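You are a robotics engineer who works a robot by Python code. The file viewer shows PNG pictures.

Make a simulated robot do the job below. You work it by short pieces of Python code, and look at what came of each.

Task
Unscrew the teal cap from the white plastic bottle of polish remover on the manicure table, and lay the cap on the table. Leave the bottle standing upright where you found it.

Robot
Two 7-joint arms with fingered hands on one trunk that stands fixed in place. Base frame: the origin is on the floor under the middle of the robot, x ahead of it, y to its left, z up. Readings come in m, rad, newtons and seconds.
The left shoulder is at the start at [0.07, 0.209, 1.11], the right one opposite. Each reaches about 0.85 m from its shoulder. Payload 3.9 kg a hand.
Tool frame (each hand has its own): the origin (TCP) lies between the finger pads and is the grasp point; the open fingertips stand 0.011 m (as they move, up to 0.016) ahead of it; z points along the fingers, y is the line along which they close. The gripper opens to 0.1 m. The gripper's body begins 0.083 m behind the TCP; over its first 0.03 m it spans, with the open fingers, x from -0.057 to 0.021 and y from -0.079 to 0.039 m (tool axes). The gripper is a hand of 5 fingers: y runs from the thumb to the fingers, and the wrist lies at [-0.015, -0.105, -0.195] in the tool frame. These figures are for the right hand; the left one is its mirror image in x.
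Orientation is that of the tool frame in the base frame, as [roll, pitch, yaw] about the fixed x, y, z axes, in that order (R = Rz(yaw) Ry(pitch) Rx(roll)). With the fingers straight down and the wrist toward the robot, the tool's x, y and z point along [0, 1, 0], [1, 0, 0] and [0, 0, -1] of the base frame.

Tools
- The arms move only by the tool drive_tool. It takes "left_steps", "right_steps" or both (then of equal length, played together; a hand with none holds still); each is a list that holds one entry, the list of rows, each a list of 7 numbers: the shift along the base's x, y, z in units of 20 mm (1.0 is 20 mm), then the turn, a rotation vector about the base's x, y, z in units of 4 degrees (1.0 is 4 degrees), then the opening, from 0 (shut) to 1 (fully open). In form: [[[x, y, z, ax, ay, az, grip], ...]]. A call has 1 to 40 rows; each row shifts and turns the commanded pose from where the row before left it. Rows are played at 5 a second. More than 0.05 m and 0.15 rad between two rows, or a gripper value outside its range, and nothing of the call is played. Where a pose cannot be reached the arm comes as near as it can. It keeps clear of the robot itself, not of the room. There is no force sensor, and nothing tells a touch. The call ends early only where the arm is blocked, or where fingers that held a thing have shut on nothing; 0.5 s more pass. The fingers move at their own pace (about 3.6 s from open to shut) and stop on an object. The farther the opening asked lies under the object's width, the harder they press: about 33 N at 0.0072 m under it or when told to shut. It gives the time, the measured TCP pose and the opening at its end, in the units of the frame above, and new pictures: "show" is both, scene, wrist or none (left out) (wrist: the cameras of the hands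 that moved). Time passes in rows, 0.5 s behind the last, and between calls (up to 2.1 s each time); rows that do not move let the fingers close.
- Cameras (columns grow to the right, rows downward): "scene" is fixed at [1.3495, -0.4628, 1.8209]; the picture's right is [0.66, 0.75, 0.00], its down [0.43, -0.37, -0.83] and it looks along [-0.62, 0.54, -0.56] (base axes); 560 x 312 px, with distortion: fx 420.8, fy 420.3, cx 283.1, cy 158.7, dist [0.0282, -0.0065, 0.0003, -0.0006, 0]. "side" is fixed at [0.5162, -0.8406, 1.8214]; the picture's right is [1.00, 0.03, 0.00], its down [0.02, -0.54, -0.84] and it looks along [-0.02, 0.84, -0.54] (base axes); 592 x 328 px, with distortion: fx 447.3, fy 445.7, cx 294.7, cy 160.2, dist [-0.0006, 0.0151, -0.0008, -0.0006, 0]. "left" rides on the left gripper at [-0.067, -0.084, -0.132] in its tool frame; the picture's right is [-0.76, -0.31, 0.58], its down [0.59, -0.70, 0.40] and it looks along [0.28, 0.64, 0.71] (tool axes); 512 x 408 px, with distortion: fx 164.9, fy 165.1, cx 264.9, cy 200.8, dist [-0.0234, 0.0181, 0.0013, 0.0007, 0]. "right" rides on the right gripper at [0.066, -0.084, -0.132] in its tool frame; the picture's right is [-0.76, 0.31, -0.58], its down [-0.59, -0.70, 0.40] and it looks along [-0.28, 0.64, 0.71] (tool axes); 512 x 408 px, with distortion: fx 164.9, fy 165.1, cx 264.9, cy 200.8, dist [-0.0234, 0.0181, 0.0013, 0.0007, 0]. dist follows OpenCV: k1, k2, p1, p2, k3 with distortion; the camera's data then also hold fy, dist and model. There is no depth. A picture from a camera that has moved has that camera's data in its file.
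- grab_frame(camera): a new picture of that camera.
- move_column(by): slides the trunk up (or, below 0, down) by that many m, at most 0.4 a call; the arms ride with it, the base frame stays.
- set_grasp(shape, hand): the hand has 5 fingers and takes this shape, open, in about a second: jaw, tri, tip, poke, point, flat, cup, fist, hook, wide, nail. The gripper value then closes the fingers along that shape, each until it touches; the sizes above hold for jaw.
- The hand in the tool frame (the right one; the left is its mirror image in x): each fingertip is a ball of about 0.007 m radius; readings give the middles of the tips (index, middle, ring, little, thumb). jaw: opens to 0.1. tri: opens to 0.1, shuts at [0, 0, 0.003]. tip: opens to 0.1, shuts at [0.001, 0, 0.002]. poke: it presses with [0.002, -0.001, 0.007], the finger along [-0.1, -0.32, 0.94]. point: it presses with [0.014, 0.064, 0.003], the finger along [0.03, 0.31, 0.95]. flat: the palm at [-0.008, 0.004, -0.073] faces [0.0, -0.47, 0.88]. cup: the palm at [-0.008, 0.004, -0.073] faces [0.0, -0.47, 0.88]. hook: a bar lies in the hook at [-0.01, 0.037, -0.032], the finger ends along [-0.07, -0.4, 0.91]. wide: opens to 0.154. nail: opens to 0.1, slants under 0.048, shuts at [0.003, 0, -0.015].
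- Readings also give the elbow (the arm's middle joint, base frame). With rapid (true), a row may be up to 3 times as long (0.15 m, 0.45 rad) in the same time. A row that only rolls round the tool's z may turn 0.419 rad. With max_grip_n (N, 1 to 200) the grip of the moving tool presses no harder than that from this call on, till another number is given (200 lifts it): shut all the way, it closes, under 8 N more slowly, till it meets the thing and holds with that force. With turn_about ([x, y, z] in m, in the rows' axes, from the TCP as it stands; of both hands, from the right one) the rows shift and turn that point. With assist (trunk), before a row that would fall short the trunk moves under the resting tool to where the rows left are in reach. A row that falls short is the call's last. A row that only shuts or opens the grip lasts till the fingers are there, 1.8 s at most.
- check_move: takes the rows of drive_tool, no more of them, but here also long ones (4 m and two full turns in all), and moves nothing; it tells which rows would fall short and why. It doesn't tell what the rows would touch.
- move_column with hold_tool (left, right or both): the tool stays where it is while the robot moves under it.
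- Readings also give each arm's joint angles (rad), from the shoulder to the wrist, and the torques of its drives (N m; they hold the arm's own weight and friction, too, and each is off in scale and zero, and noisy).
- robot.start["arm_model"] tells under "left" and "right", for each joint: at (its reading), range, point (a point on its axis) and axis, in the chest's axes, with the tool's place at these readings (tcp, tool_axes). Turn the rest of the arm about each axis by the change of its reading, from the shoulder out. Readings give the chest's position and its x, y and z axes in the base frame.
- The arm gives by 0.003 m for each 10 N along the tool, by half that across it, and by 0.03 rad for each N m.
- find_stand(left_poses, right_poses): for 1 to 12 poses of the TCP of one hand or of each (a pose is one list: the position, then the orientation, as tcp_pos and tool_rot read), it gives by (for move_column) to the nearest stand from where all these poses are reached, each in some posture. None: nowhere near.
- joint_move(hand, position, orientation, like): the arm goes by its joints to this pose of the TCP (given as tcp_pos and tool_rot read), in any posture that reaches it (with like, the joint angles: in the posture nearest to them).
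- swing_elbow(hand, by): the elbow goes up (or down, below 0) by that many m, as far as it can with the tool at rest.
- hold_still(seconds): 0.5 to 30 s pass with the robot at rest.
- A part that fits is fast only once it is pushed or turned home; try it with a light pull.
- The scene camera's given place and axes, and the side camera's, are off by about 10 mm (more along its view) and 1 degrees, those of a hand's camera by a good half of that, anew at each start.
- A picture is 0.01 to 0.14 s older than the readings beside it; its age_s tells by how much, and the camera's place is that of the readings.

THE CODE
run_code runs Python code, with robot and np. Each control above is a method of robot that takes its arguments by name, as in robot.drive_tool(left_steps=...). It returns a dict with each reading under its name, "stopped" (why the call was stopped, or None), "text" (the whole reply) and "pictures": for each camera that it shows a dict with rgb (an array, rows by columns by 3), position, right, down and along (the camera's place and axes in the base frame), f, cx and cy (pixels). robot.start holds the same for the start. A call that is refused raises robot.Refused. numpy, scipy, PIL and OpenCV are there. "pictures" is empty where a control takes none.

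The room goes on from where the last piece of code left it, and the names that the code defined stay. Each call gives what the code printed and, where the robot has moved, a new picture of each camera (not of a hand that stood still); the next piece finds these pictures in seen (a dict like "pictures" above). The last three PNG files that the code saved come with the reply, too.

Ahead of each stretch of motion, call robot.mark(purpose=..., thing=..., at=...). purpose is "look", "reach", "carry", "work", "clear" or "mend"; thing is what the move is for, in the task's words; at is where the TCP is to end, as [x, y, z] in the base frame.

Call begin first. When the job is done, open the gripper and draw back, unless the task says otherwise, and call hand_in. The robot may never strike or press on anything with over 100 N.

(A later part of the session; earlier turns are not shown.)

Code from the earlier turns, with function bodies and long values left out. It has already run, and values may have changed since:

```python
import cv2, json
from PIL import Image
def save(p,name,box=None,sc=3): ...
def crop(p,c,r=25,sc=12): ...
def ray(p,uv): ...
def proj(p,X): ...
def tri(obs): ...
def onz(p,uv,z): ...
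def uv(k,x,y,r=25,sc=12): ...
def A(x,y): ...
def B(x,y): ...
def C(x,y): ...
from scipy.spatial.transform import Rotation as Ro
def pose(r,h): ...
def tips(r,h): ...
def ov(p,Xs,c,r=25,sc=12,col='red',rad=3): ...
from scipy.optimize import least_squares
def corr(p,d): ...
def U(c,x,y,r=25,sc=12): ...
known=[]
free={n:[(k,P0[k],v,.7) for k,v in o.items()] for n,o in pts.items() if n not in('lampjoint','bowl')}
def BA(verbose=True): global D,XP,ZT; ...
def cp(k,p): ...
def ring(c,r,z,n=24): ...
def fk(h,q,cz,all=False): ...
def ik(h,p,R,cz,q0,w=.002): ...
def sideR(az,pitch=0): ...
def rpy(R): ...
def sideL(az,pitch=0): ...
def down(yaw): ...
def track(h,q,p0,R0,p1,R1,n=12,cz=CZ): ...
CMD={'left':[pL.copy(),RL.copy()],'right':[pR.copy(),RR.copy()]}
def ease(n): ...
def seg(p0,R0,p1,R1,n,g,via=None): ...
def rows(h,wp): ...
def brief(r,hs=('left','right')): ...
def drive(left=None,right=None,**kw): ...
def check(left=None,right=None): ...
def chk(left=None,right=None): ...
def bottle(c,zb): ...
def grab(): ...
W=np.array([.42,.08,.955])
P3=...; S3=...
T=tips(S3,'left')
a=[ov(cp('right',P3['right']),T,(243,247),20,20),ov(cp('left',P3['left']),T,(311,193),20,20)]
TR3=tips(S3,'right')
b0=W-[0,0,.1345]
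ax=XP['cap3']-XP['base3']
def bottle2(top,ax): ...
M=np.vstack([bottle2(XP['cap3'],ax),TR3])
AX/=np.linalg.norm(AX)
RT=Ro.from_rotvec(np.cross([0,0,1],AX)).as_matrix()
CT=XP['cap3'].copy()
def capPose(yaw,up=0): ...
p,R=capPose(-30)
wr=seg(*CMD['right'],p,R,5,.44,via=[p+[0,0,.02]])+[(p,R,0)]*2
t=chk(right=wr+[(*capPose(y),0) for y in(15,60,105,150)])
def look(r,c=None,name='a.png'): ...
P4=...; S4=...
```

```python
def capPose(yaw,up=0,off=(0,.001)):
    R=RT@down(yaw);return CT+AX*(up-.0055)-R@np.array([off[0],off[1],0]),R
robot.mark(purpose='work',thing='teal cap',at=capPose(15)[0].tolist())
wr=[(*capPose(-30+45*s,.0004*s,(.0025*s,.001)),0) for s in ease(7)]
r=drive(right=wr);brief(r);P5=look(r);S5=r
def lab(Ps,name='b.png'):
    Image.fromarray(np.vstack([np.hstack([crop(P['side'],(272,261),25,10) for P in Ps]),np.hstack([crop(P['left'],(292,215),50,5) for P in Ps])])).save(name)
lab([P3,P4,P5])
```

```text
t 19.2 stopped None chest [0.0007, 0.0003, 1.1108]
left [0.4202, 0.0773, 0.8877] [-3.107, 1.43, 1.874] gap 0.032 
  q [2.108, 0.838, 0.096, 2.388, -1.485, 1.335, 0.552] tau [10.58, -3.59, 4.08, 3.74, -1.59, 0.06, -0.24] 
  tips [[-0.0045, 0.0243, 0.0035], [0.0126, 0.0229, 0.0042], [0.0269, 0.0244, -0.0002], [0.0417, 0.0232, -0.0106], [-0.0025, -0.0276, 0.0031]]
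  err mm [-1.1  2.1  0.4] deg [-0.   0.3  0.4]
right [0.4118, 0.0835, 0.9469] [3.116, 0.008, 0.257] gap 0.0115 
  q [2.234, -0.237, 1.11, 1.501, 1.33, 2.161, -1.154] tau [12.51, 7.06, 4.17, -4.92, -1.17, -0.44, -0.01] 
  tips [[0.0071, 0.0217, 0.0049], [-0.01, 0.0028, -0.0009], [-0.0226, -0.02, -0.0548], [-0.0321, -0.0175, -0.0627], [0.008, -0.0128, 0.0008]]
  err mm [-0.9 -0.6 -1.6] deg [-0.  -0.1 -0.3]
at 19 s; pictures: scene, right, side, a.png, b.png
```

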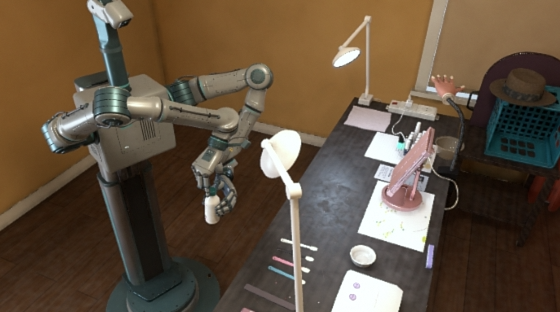

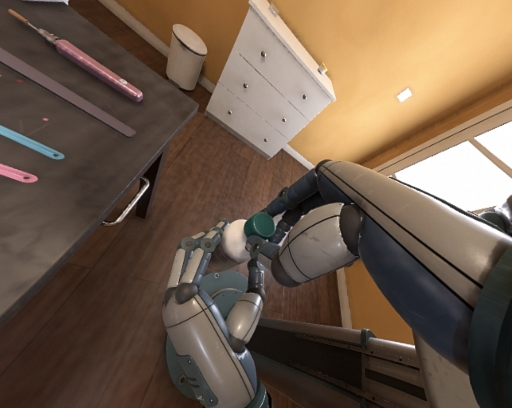

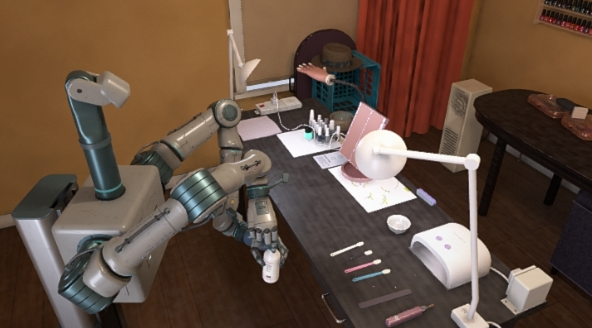

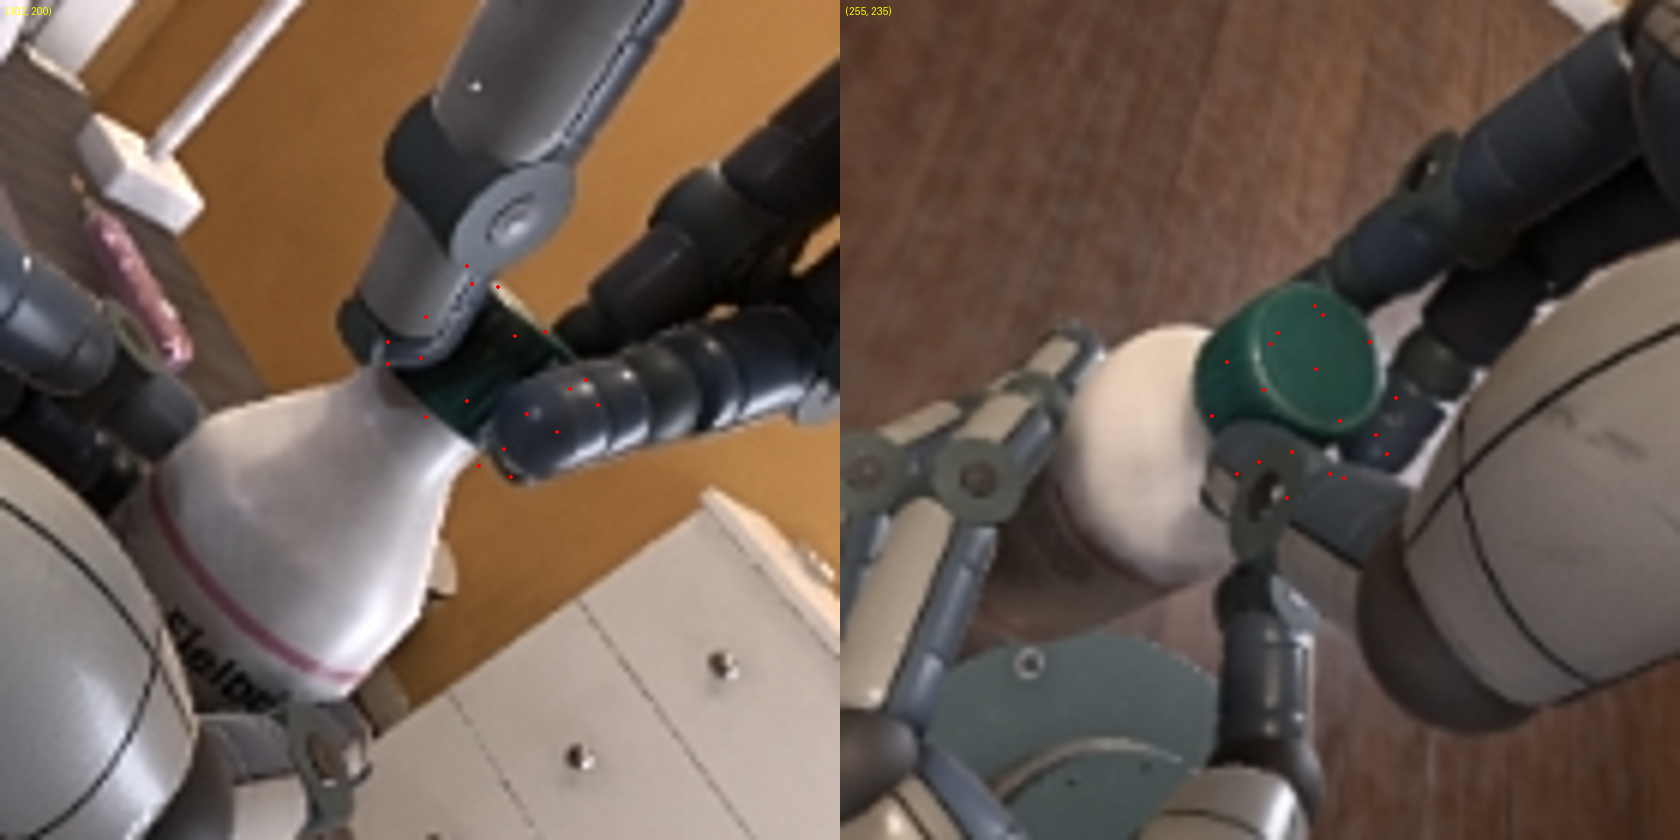

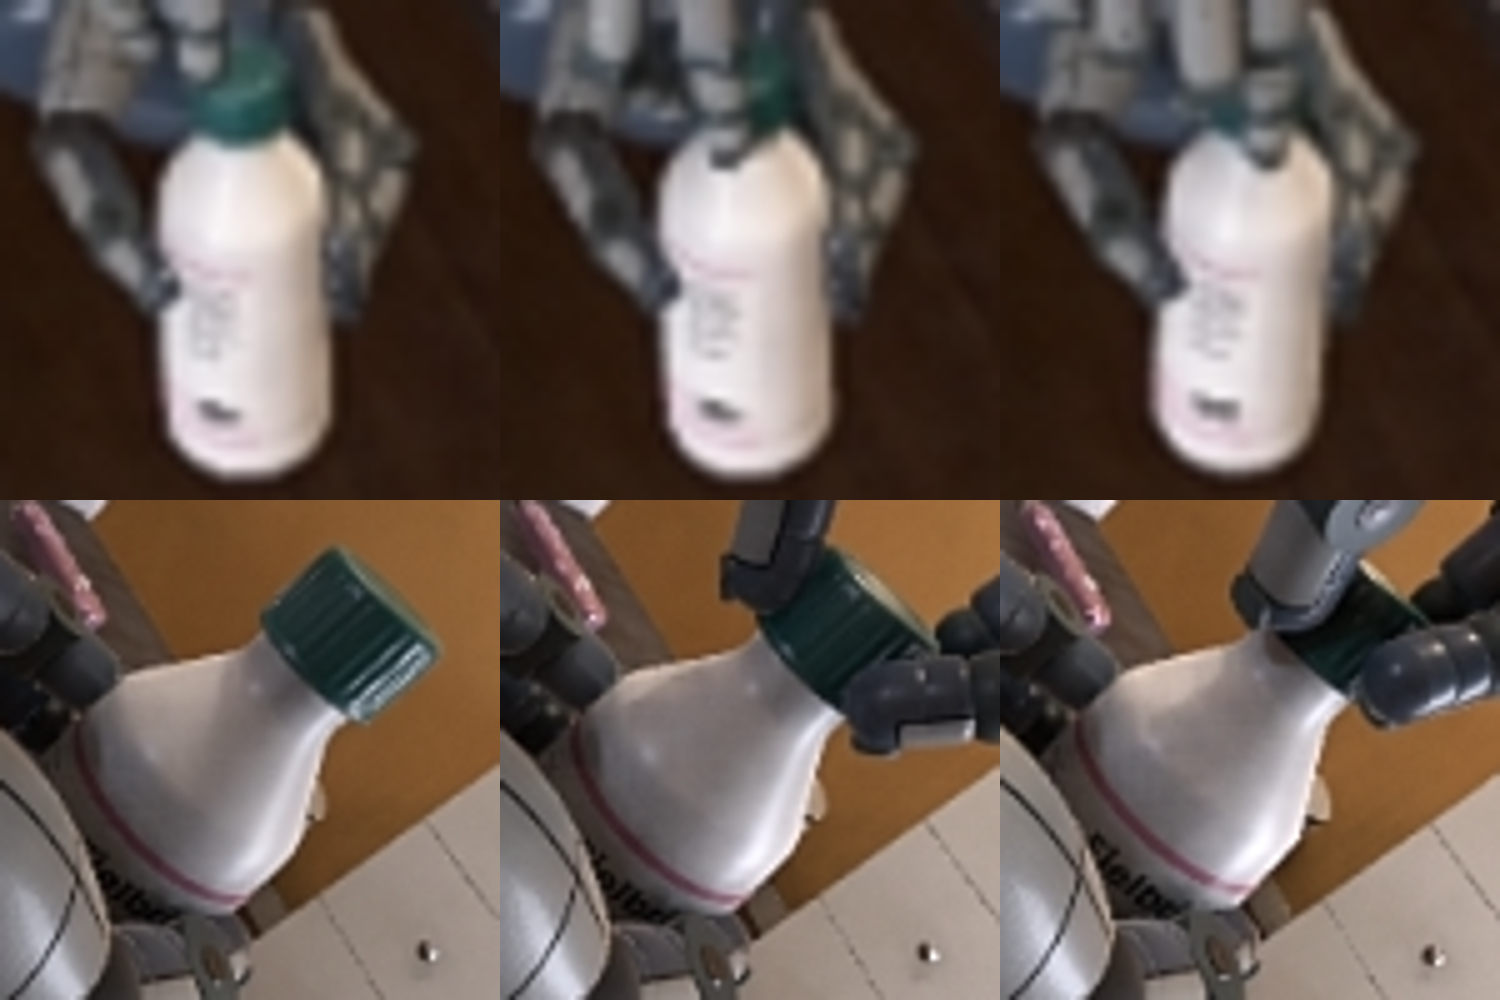

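```python
robot.mark(purpose='work',thing='teal cap',at=capPose(45)[0].tolist())
wr=[(*capPose(15+30*s,.0004+.0003*s,(.0025+.002*s,.001+.002*s)),0) for s in ease(5)]
r=drive(right=wr,max_grip_n=40);brief(r);P6=look(r);S6=r
lab([P4,P5,P6])
def circ(r):
    T=np.array(r['right_fingertips'])[[0,1,4],:2]
    c=np.linalg.solve(2*(T[:2]-T[2]),(T[:2]**2).sum(1)-(T[2]**2).sum());d=T-c
    print('centre',c,'r',np.linalg.norm(d[0]).round(4),'ang',np.degrees(np.arctan2(d[:,1],d[:,0])).round(0)%360)
for s in(S4,S5,S6):circ(s)
```

```text
t: 20.8
left_tcp_pos: [0.4188, 0.076, 0.8873]
left_tool_rot: [3.131, 1.432, 1.821]
left_finger_gap: 0.0325
left_shape: jaw
left_fingertips: [[-0.0061, 0.0182, 0.0032], [0.0116, 0.0221, 0.0025], [0.0276, 0.0254, 0.0014], [0.0417, 0.0232, -0.0106], [0.0034, -0.0276, 0.0014]]
left_joint angles: [2.105, 0.84, 0.096, 2.384, -1.501, 1.337, 0.552]
left_joint torques: [11.64, -2.22, 5.17, 2.97, -0.75, 0.97, -0.05]
left_elbow: [0.2537, 0.4205, 1.1846]
right_tcp_pos: [0.4109, 0.0835, 0.9479]
right_tool_rot: [3.121, 0.019, 0.791]
right_finger_gap: 0.0
right_shape: tri
right_fingertips: [[0.0039, -0.0128, -0.007], [-0.0084, 0.0085, 0.005], [-0.0226, -0.02, -0.0548], [-0.0321, -0.0175, -0.0627], [-0.0086, 0.004, -0.0031]]
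right_joint angles: [2.285, -0.105, 1.168, 1.772, 1.199, 1.908, -1.325]
right_joint torques: [10.19, 5.23, 4.82, -3.9, -0.28, 0.23, 0.07]
right_elbow: [0.2924, -0.1507, 1.2863]
right joints allow a turn about the tool's z of: [4.189, -1.92]
trunk travel left (down, up): [-0.752, 0.088]
chest position: [0.0006, 0.0006, 1.1108]
chest axes: [[1.0, 0.0, 0.0], [0.0, 1.0, -0.0001], [0.0, 0.0001, 1.0]]
stopped in row 5 (right hand): the held thing left the tool; the commanded pose is now the measured one
t 20.8 stopped stopped in row 5 (right hand): the held thing left the tool; the commanded pose is now the measured one chest [0.0006, 0.0006, 1.1108]
left [0.4188, 0.076, 0.8873] [3.131, 1.432, 1.821] gap 0.0325 
  q [2.105, 0.84, 0.096, 2.384, -1.501, 1.337, 0.552] tau [11.64, -2.22, 5.17, 2.97, -0.75, 0.97, -0.05] 
  tips [[-0.0061, 0.0182, 0.0032], [0.0116, 0.0221, 0.0025], [0.0276, 0.0254, 0.0014], [0.0417, 0.0232, -0.0106], [0.0034, -0.0276, 0.0014]]
  err mm [-2.5  0.8  0. ] deg [-0.  -0.1 -0.1]
right [0.4109, 0.0835, 0.9479] [3.121, 0.019, 0.791] gap 0.0 
  q [2.285, -0.105, 1.168, 1.772, 1.199, 1.908, -1.325] tau [10.19, 5.23, 4.82, -3.9, -0.28, 0.23, 0.07] 
  tips [[0.0039, -0.0128, -0.007], [-0.0084, 0.0085, 0.005], [-0.0226, -0.02, -0.0548], [-0.0321, -0.0175, -0.0627], [-0.0086, 0.004, -0.0031]]
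  err mm [ 0.8  0.8 -0.9] deg [-0.1 -0.2  0.3]
centre [0.004  0.0007] r 0.0182 ang [ 64. 144. 259.]
centre [0.0072 0.0044] r 0.0173 ang [ 90. 185. 273.]
centre [0.0108 0.0054] r 0.0195 ang [249. 171. 184.]
at 21 s; pictures: scene, right, side, a.png, b.png
```

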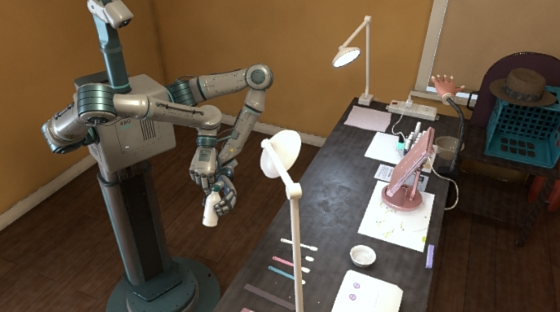

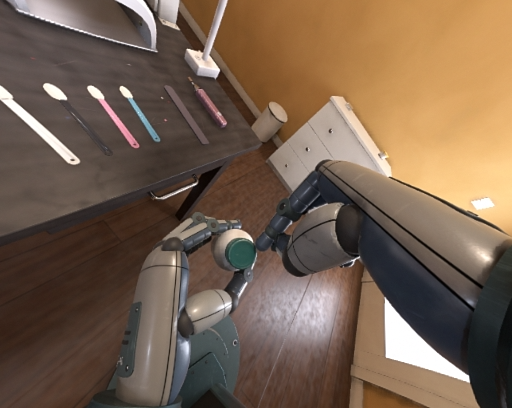

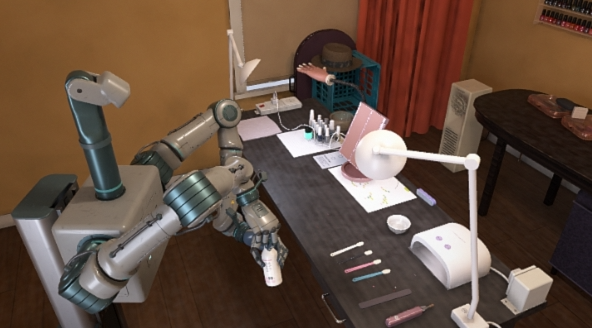

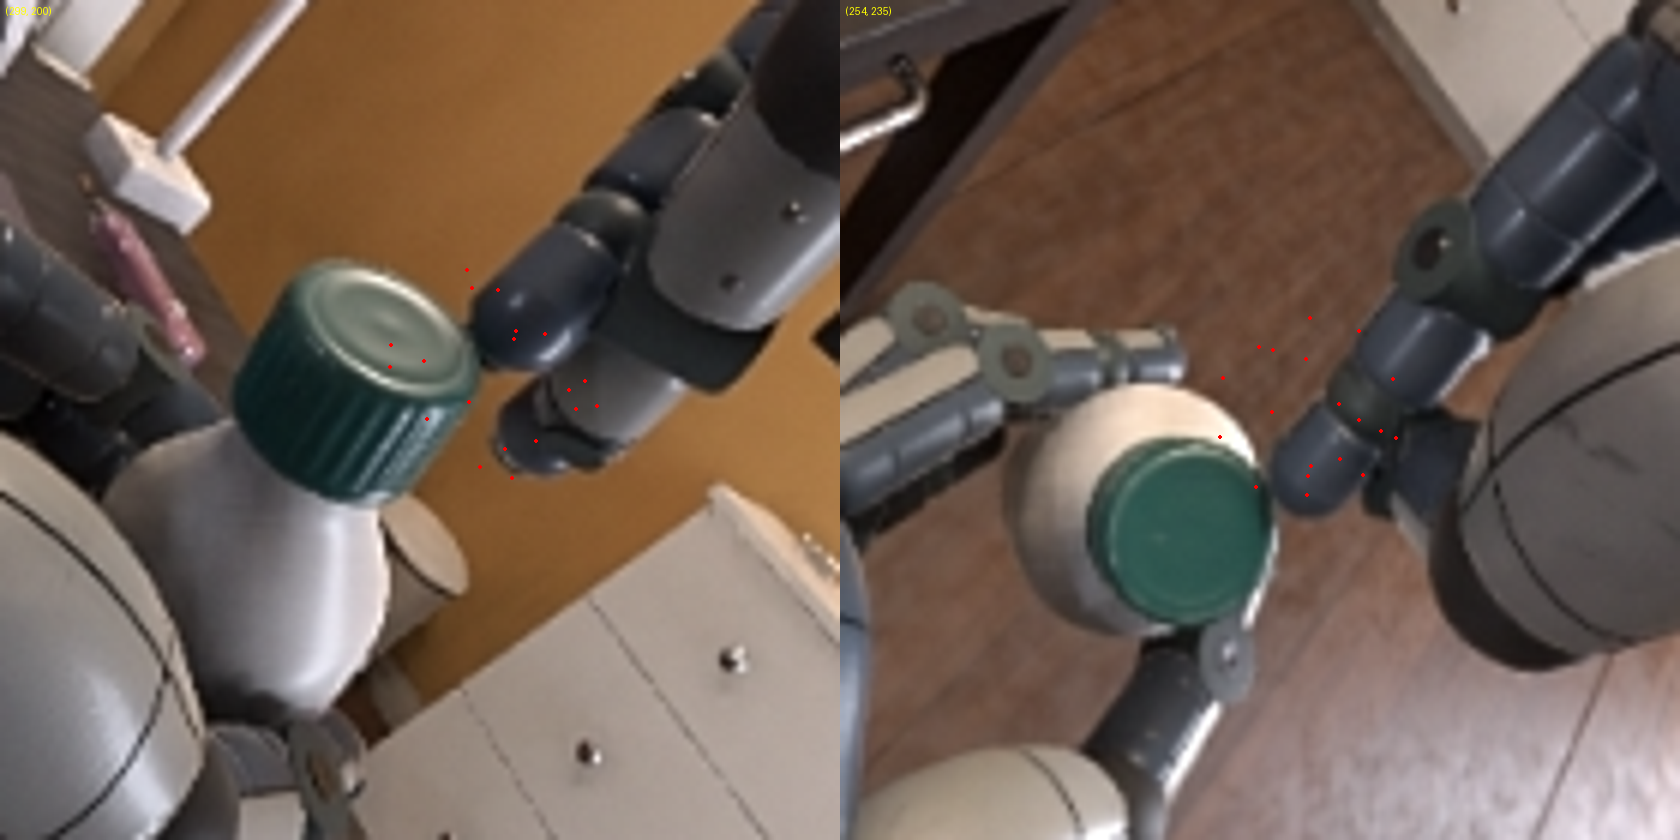

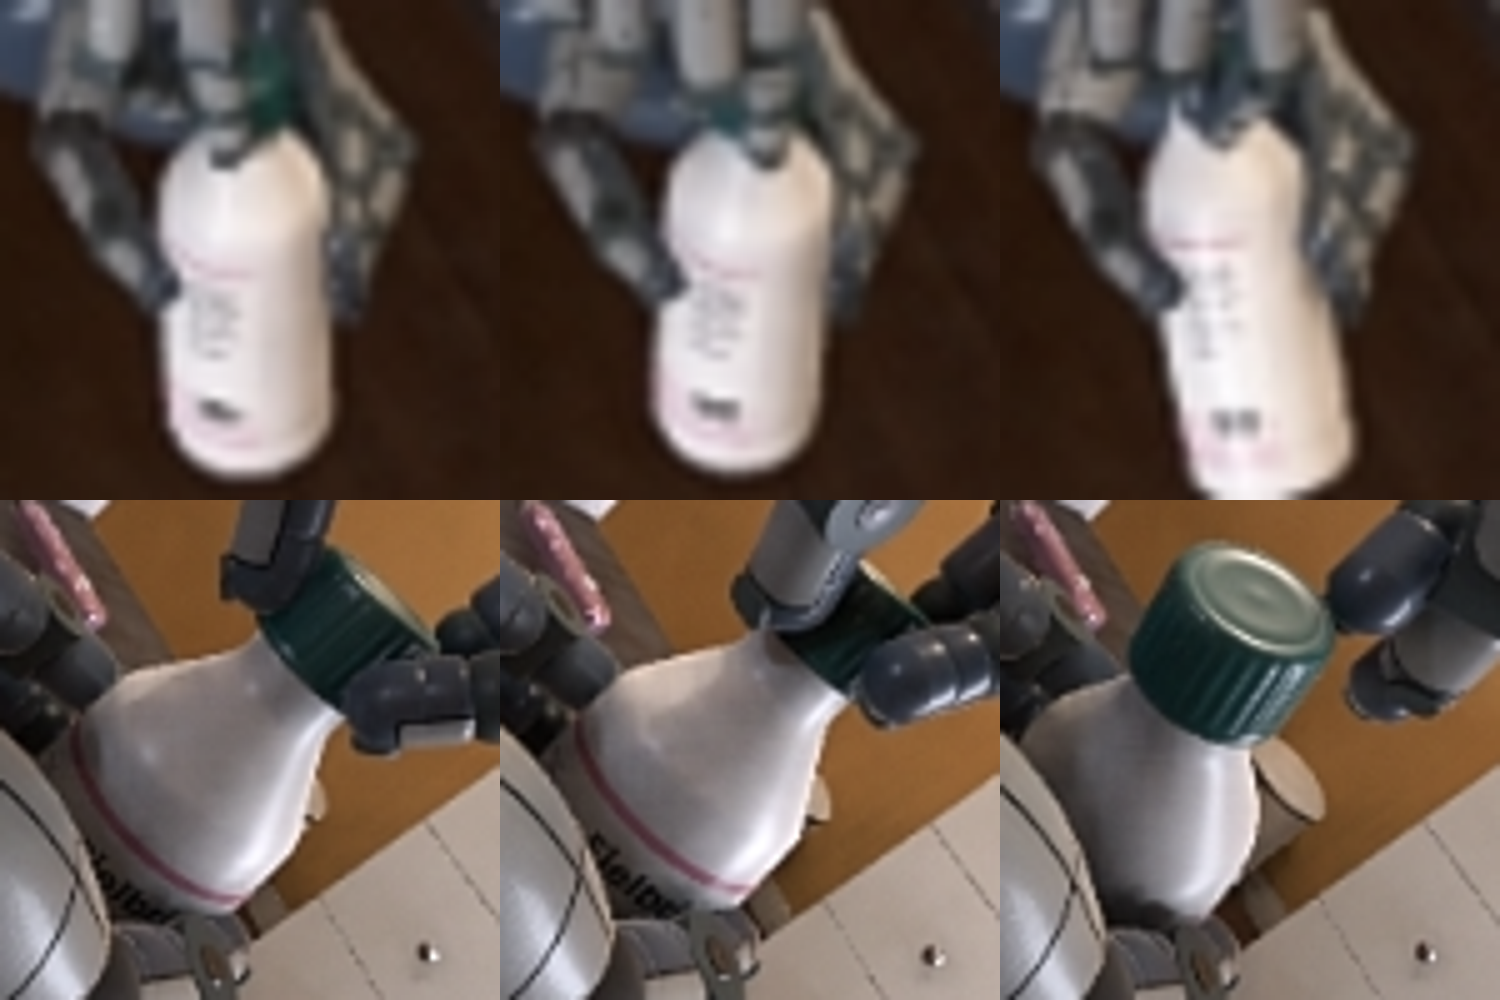

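```python
CMD['right']=list(pose(S6,'right'))
a=[ov(cp('right',P6['right']),[CT],(236,250),30,13),ov(cp('left',P6['left']),[CT],(283,205),39,10)]
b=[ov(cp('scene',P6['scene']),[CT],(211,207),30,13),ov(cp('side',P6['side']),[CT],(271,263),30,13)]
Image.fromarray(np.vstack([np.hstack(a),np.hstack(b)])).save('a.png')
def jac(h,q,pt,cz=1.11):
    J=np.zeros((6,7));t0,R0=fk(h,q,cz);l=R0.T@(pt-t0)
    for i in range(7):
        d=np.zeros(7);d[i]=1e-5;t,R=fk(h,q+d,cz)
        J[:3,i]=(t+R@l-t0-R0@l)/1e-5;J[3:,i]=Ro.from_matrix(R@np.linalg.inv(R0)).as_rotvec()/1e-5
    return J
def wrench(r,refs,h='left',pt=None):
    dt=np.array(r[h+'_joint torques'])-np.mean([x[h+'_joint torques'] for x in refs],0)
    J=jac(h,np.array(r[h+'_joint angles']),CT-[0,0,.009] if pt is None else pt);s=np.array([.6,.6,.4,.4,.1,.1,.05])
    Aw=J.T/s[:,None];return np.linalg.lstsq(Aw,dt/s,rcond=None)[0].round(2),np.sqrt(np.diag(np.linalg.inv(Aw.T@Aw))).round(2)
for s in(S4,S5):print(wrench(s,[S3,S6]))
```

```text
(array([ 0.27, -6.3 , -7.56, -1.18, -1.01,  0.74]), array([1.39, 2.82, 3.49, 0.65, 0.57, 0.39]))
(array([-3.36,  0.82, -0.82, -0.  ,  0.02, -0.58]), array([1.38, 2.83, 3.48, 0.65, 0.57, 0.4 ]))
at 21 s; pictures: a.png
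```

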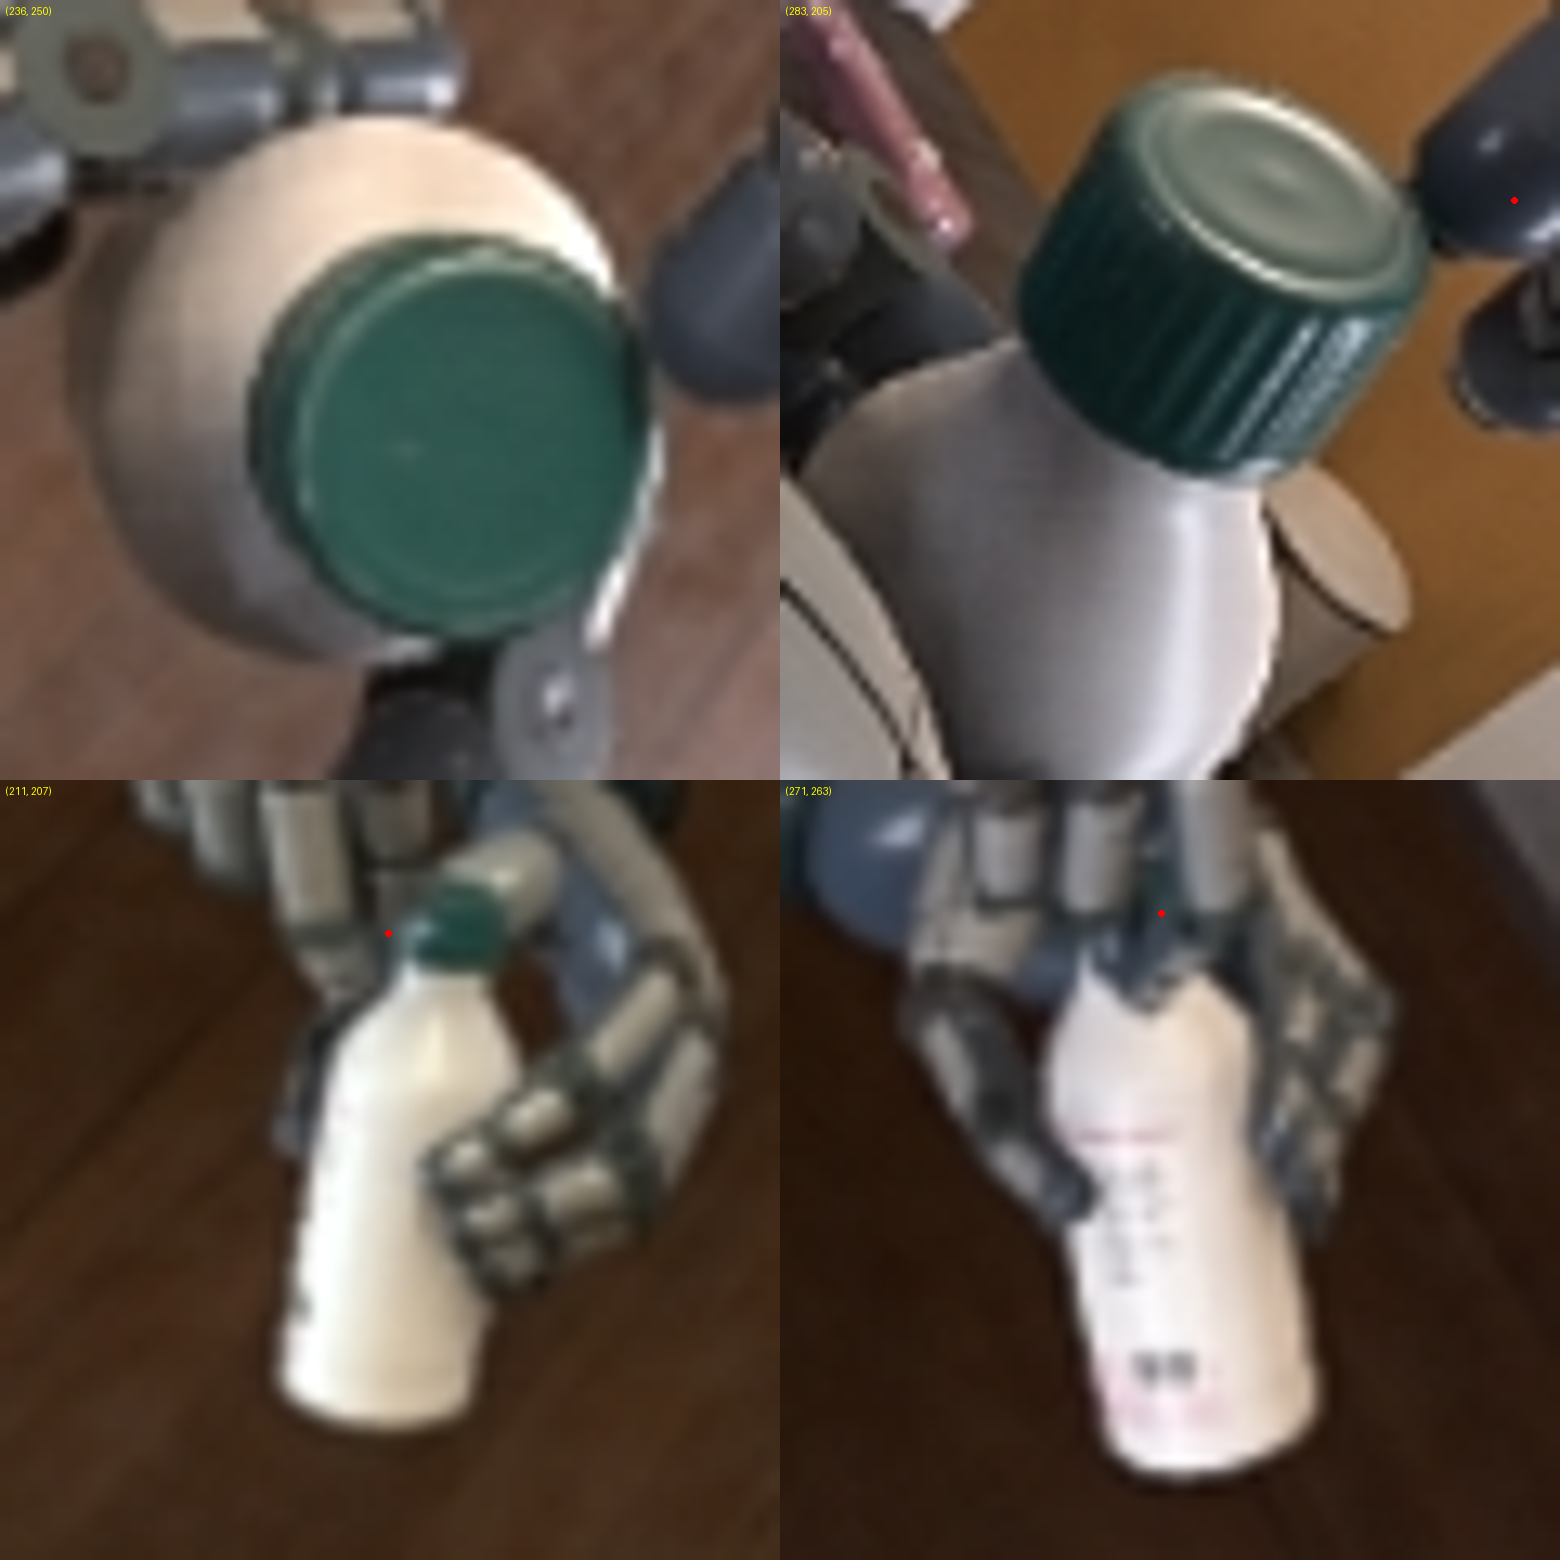

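```python
PARTS={'cap':np.vstack([ring([0,0],.0124,0,48),ring([0,0],.0135,-.0012,48),ring([0,0],.0135,-.0168,48)]),
       'body':np.vstack([ring([0,0],.0215,-.0375,48),ring([0,0],.0236,-.042,48),ring([0,0],.0245,-.048,48),ring([0,0],.0245,-.132,48),ring([0,0],.022,-.1362,48)])}
def axR(ax):
    ax=np.array(ax,float)/np.linalg.norm(ax);v=np.cross([0,0,1],ax);s=np.linalg.norm(v)
    return Ro.from_rotvec(v/max(s,1e-9)*np.arcsin(s)).as_matrix()
def sdist(poly,u):
    h=poly[cv2.convexHull(poly.astype(np.float32),returnPoints=False)[:,0]];e=np.roll(h,-1,0)-h
    n=np.stack([e[:,1],-e[:,0]],1);n/=np.linalg.norm(n,axis=1)[:,None]
    n*=np.sign(((h-h.mean(0))*n).sum(1))[:,None]
    return ((u[:,None]-h[None])*n[None]).sum(2).max(1)
def fitb(obs,top,ax):
    def f(x):
        Rb=axR([x[3],x[4],1]);return np.concatenate([sdist(proj(p,x[:3]+PARTS[n]@Rb.T),np.array(u))/s for p,n,u,s in obs])
    o=least_squares(f,np.r_[top,np.array(ax[:2])/ax[2]],loss='soft_l1',x_scale=[.001]*3+[.01]*2)
    a=np.r_[o.x[3:],1];a/=np.linalg.norm(a);print('top',o.x[:3],'ax',a,'tilt',np.degrees(np.arccos(a[2])).round(1),'rms',o.fun.std().round(2));return o.x[:3],a
def showb(P,top,ax,name='a.png',extra=None):
    M=top+np.vstack([PARTS['cap'][48::2],PARTS['body'][96:192:2]])@axR(ax).T
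    if extra is not None: M=np.vstack([M,extra])
    c=top-.05*np.array(ax)
    a=[ov(cp(k,P[k]),M,proj(cp(k,P[k]),c)[0],*z,rad=1.3) for k,z in(('right',(65,6)),('left',(65,6)),('scene',(30,13)),('side',(30,13)))]
    Image.fromarray(np.vstack([np.hstack(a[:2]),np.hstack(a[2:])])).save(name)
def Us(c,r,sc,l,o=(0,0)): return [U(c,x-o[0],y-o[1],r,sc) for x,y in l]
obs=[(cp('right',P6['right']),'cap',Us((236,250),30,13,[(248,420),(320,280),(450,232),(580,278),(652,430),(590,585),(470,640),(320,575)]),.5),
(cp('right',P6['right']),'body',Us((236,250),30,13,[(400,115),(560,190),(67,370),(150,570),(320,663)]),.8),
(cp('left',P6['left']),'cap',Us((283,205),39,10,[(1018,300),(1065,185),(1190,70),(1330,125),(1432,255),(1370,385),(1240,485),(1090,410)],(780,0)),.6),
(cp('scene',P6['scene']),'body',Us((211,207),30,13,[(322,1110),(303,1220),(280,1370),(385,1430),(473,1375),(518,1060)],(0,780)),.4),
(cp('side',P6['side']),'body',Us((271,263),30,13,[(1047,1090),(1080,1290),(1102,1420),(1185,1478),(1270,1452),(1316,1380),(1298,1270)],(780,780)),.4)]
T6,A6=fitb(obs,CT+[-.01,.022,-.005],[-.1,.35,1]);showb(P6,T6,A6)
p,R=pose(S6,'left');print('in left tool',R.T@(T6-p),R.T@A6)
for t in tips(S6,'left'):
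    d=t-T6;h=d@A6;print('left tip below top',round(h,4),'radial',R.T@(d-h*A6),np.linalg.norm(d-h*A6).round(4))
p,R=pose(S3,'left');print('before',R.T@(CT-p),R.T@AX)
p,R=pose(S6,'right');print('in right tool',R.T@(T6-p))
```

```text
top [0.4023 0.1118 0.9445] ax [-0.1592  0.3787  0.9117] tilt 24.3 rms 1.0
in left tool [-0.0513 -0.0066 -0.0463] [-0.8468 -0.0549 -0.5291]
left tip below top -0.0659 radial [-0.0106  0.0212  0.0147] 0.0279
left tip below top -0.0807 radial [-0.0054  0.0243  0.0061] 0.0256
left tip below top -0.0939 radial [-0.0005  0.0269 -0.0019] 0.0269
left tip below top -0.0993 radial [ 0.0089  0.0244 -0.0168] 0.0309
left tip below top -0.0705 radial [-0.0049 -0.0248  0.0105] 0.0274
before [-0.0642 -0.0011 -0.0164] [-0.9867  0.0111 -0.1624]
in right tool [ 0.0141 -0.026   0.0026]
at 21 s; pictures: a.png
```

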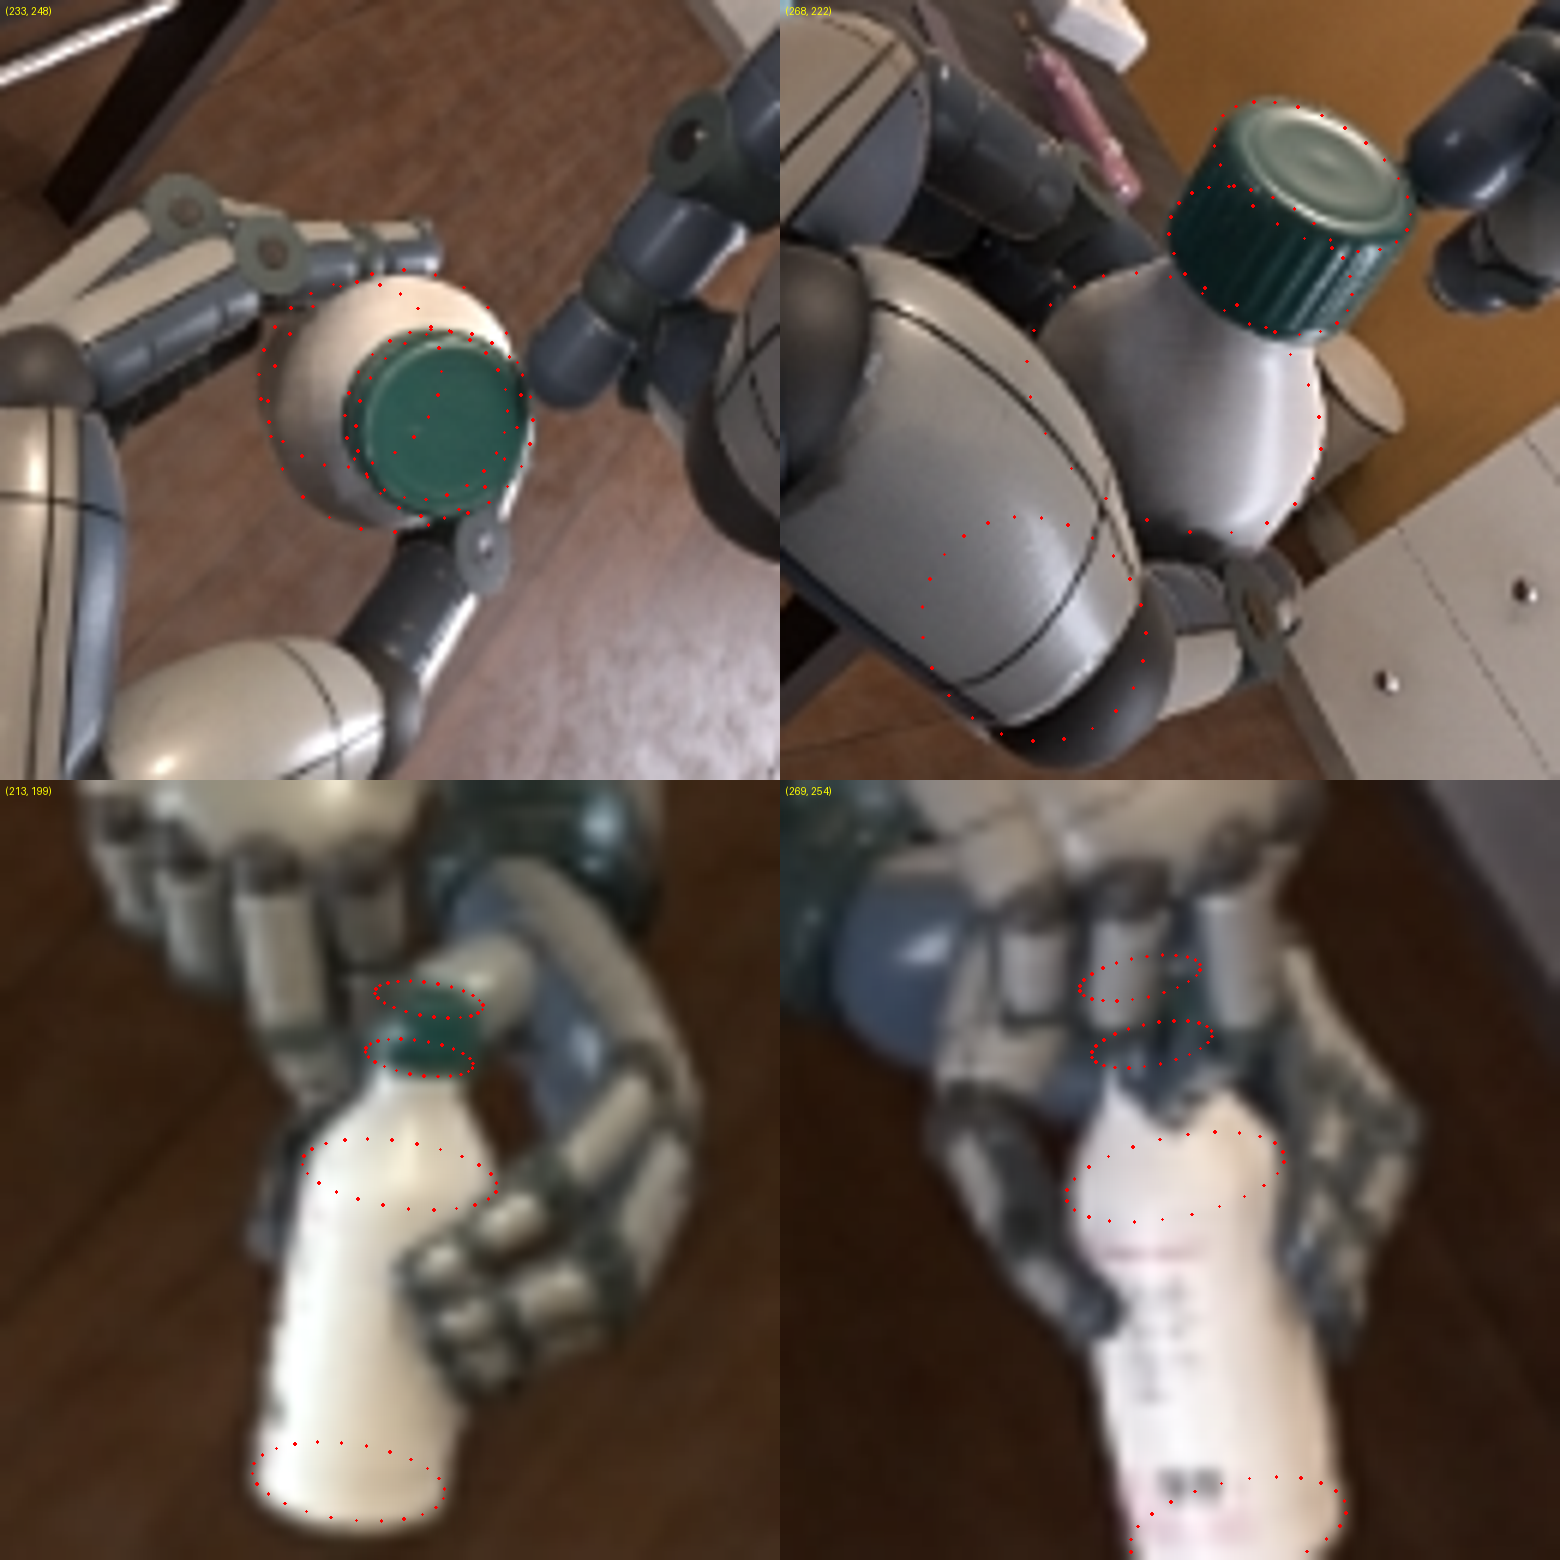

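```python
pl,Rl=pose(S6,'left');topL=Rl.T@(T6-pl);axL=Rl.T@A6
RW2=axR(A6).T@CMD['left'][1]
WL2=CMD['left'][0]+[.015,0,.005]
C2=WL2+RW2@topL;print(C2,RW2@axL)
for pt in (15,25,35):
  for a0 in (50,65,80):
    Rr=sideR(a0,pt);g=C2-[0,0,.008]
    R_=[(g-.06*Rr[:,2],Rr,.5),(g,Rr,.5)]+[(g,sideR(a,pt),.2) for a in (100,120,140,160,180,200)]
    print(pt,a0,chk(left=[(WL2,RW2,0)]*len(R_),right=R_)[:170])
q=np.array(S6['right_joint angles']);p0,R0=CMD['right']
for a in (65,80,100,120,140,160,180):
    q,e=track('right',q,p0,R0,g,sideR(a,25),4)[-1];p0,R0=g,sideR(a,25);print(a,q.round(2),round(e,4),fk('right',q,1.11,True)[2][[3,5]].round(2).tolist())
```

```text
[0.4303 0.086  0.9607] [ 0.0011 -0.0007  1.    ]
15 50 right hand would fall short: row 1, 8 (row 1: joint 4 at its end (1 is at the shoulder); short by 0.015 m and 0.367 rad; no clear posture reaches the last pose from here;
15 65 right hand would fall short: row 1, 2, 8 (row 1: joint 4 at its end (1 is at the shoulder); short by 0.021 m and 0.506 rad; no clear posture reaches the last pose from he
15 80 right hand would fall short: row 1, 2, 8 (row 1: joint 4 at its end (1 is at the shoulder); short by 0.023 m and 0.541 rad; no clear posture reaches the last pose from he
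25 50 right hand would fall short: row 1 (row 1: joint 4 at its end (1 is at the shoulder); short by 0.011 m and 0.227 rad; no clear posture reaches the last pose from here; it
25 65 right hand would fall short: row 1, 2 (row 1: joint 4 at its end (1 is at the shoulder); short by 0.017 m and 0.349 rad; no clear posture reaches the last pose from here;
25 80 right hand would fall short: row 1, 2 (row 1: joint 4 at its end (1 is at the shoulder); short by 0.018 m and 0.367 rad; no clear posture reaches the last pose from here;
35 50 right hand would fall short: row 1 (row 1: joint 4 at its end (1 is at the shoulder); short by 0.005 m and 0.087 rad; another posture of the arm reaches the last pose; wi
35 65 right hand would fall short: row 1, 2 (row 1: joint 4 at its end (1 is at the shoulder); short by 0.012 m and 0.192 rad; another posture of the arm reaches the last pose;
35 80 right hand would fall short: row 1 (row 1: joint 4 at its end (1 is at the shoulder); short by 0.011 m and 0.192 rad; another posture of the arm reaches the last pose; wi
65 [ 2.02  0.43  0.93  2.46 -0.29  1.55 -0.19] 0.0 [[0.32, -0.31, 1.21], [0.26, -0.04, 1.02]]
80 [ 2.02  0.65  0.86  2.44 -0.34  1.05 -0.12] 0.0 [[0.3, -0.36, 1.2], [0.29, -0.08, 1.02]]
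100 [ 1.95  0.82  0.9   2.29 -0.43  0.38  0.04] 0.0 [[0.27, -0.4, 1.17], [0.36, -0.11, 1.02]]
120 [ 1.65  0.87  1.23  2.04 -0.36 -0.27  0.07] 0.0 [[0.28, -0.41, 1.12], [0.43, -0.13, 1.02]]
140 [ 1.53  0.72  1.38  1.73 -0.14 -0.83  0.02] 0.0 [[0.31, -0.38, 1.09], [0.5, -0.11, 1.02]]
160 [ 1.5   0.48  1.43  1.38  0.06 -1.37  0.05] 0.0 [[0.34, -0.32, 1.09], [0.57, -0.08, 1.02]]
180 [ 1.48  0.18  1.44  0.96  0.29 -1.95  0.17] 0.0 [[0.36, -0.23, 1.08], [0.61, -0.02, 1.02]]
at 22 s; pictures: scene, side
```

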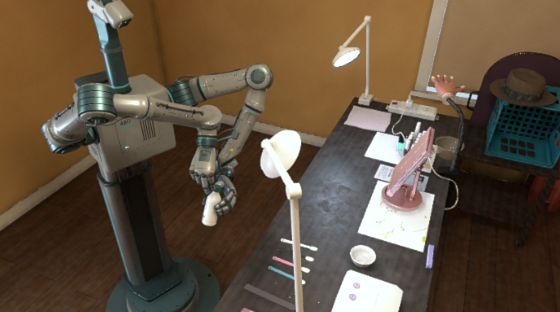

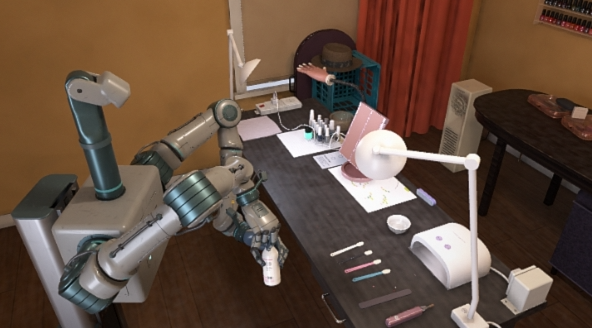

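```python
P7=grab();showb(P7,T6,A6)
for C2 in ([.48,.13,.95],[.5,.1,.95],[.47,.16,.95]):
  C2=np.array(C2);WL2=C2-RW2@topL
  for pt in (25,32):
   for a0 in (30,55):
    Rr=sideR(a0,pt);g=C2-[0,0,.008]
    R_=[(g-.03*Rr[:,2]+[0,0,.03],Rr,.5),(g,Rr,.5)]+[(g,sideR(a,pt),.2) for a in (80,100,120,140,160,180)]
    print(C2,pt,a0,chk(left=[(WL2,RW2,0)]*len(R_),right=R_)[:130])
q=np.array(S6['right_joint angles']);p0,R0=CMD['right'];g=np.array([.48,.13,.942])
for a in (30,55,80,100,120,140,160,180):
    q,e=track('right',q,p0,R0,g,sideR(a,28),4)[-1];p0,R0=g,sideR(a,28);print(a,q.round(2),round(e,4),fk('right',q,1.11,True)[2][[3,5]].round(2).tolist())
```

```text
[0.48 0.13 0.95] 25 30 right hand would fall short: row 8 (row 8: the arm is stretched; short by 0.001 m and 0.087 rad; no clear posture reaches the last
[0.48 0.13 0.95] 25 55 right hand would fall short: row 8 (row 8: the arm is stretched; short by 0.001 m and 0.105 rad; no clear posture reaches the last
[0.48 0.13 0.95] 32 30 every row is in reach
[0.48 0.13 0.95] 32 55 every row is in reach
[0.5  0.1  0.95] 25 30 right hand would fall short: row 8 (row 8: the arm is stretched; short by 0.001 m and 0.14 rad; no clear posture reaches the last 
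[0.5  0.1  0.95] 25 55 right hand would fall short: row 8 (row 8: the arm is stretched; short by 0.002 m and 0.14 rad; no clear posture reaches the last 
[0.5  0.1  0.95] 32 30 right hand would fall short: row 8 (row 8: the arm is stretched; short by 0.0 m and 0.087 rad; no clear posture reaches the last p
[0.5  0.1  0.95] 32 55 right hand would fall short: row 8 (row 8: the arm is stretched; short by 0.001 m and 0.087 rad; no clear posture reaches the last
[0.47 0.16 0.95] 25 30 right hand would fall short: row 8 (row 8: the arm is stretched; short by 0.0 m and 0.105 rad; no clear posture reaches the last p
[0.47 0.16 0.95] 25 55 right hand would fall short: row 8 (row 8: the arm is stretched; short by 0.001 m and 0.105 rad; no clear posture reaches the last
[0.47 0.16 0.95] 32 30 every row is in reach
[0.47 0.16 0.95] 32 55 every row is in reach
30 [ 2.17 -0.25  1.01  1.93  0.41  1.91 -0.05] 0.0 [[0.3, -0.11, 1.25], [0.27, 0.13, 1.02]]
55 [2.18 0.03 0.91 2.17 0.1  1.52 0.02] 0.0 [[0.32, -0.19, 1.26], [0.29, 0.04, 1.02]]
80 [ 2.14  0.33  0.8   2.19 -0.22  0.95  0.1 ] 0.0 [[0.32, -0.28, 1.24], [0.35, -0.03, 1.02]]
100 [ 1.98  0.54  0.89  2.05 -0.46  0.37  0.23] 0.0 [[0.31, -0.34, 1.2], [0.41, -0.06, 1.02]]
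120 [ 1.61  0.65  1.28  1.79 -0.45 -0.3   0.18] 0.0 [[0.32, -0.36, 1.11], [0.48, -0.08, 1.02]]
140 [ 1.47  0.5   1.46  1.45 -0.21 -0.9   0.08] 0.0 [[0.34, -0.32, 1.08], [0.55, -0.07, 1.02]]
160 [ 1.44  0.22  1.51  1.    0.02 -1.51  0.1 ] 0.0 [[0.35, -0.24, 1.07], [0.61, -0.03, 1.02]]
180 [ 1.42 -0.27  1.61  0.19  0.33 -2.38  0.3 ] 0.0102 [[0.34, -0.1, 1.07], [0.65, 0.02, 1.02]]
at 22 s; pictures: scene, side, a.png
```

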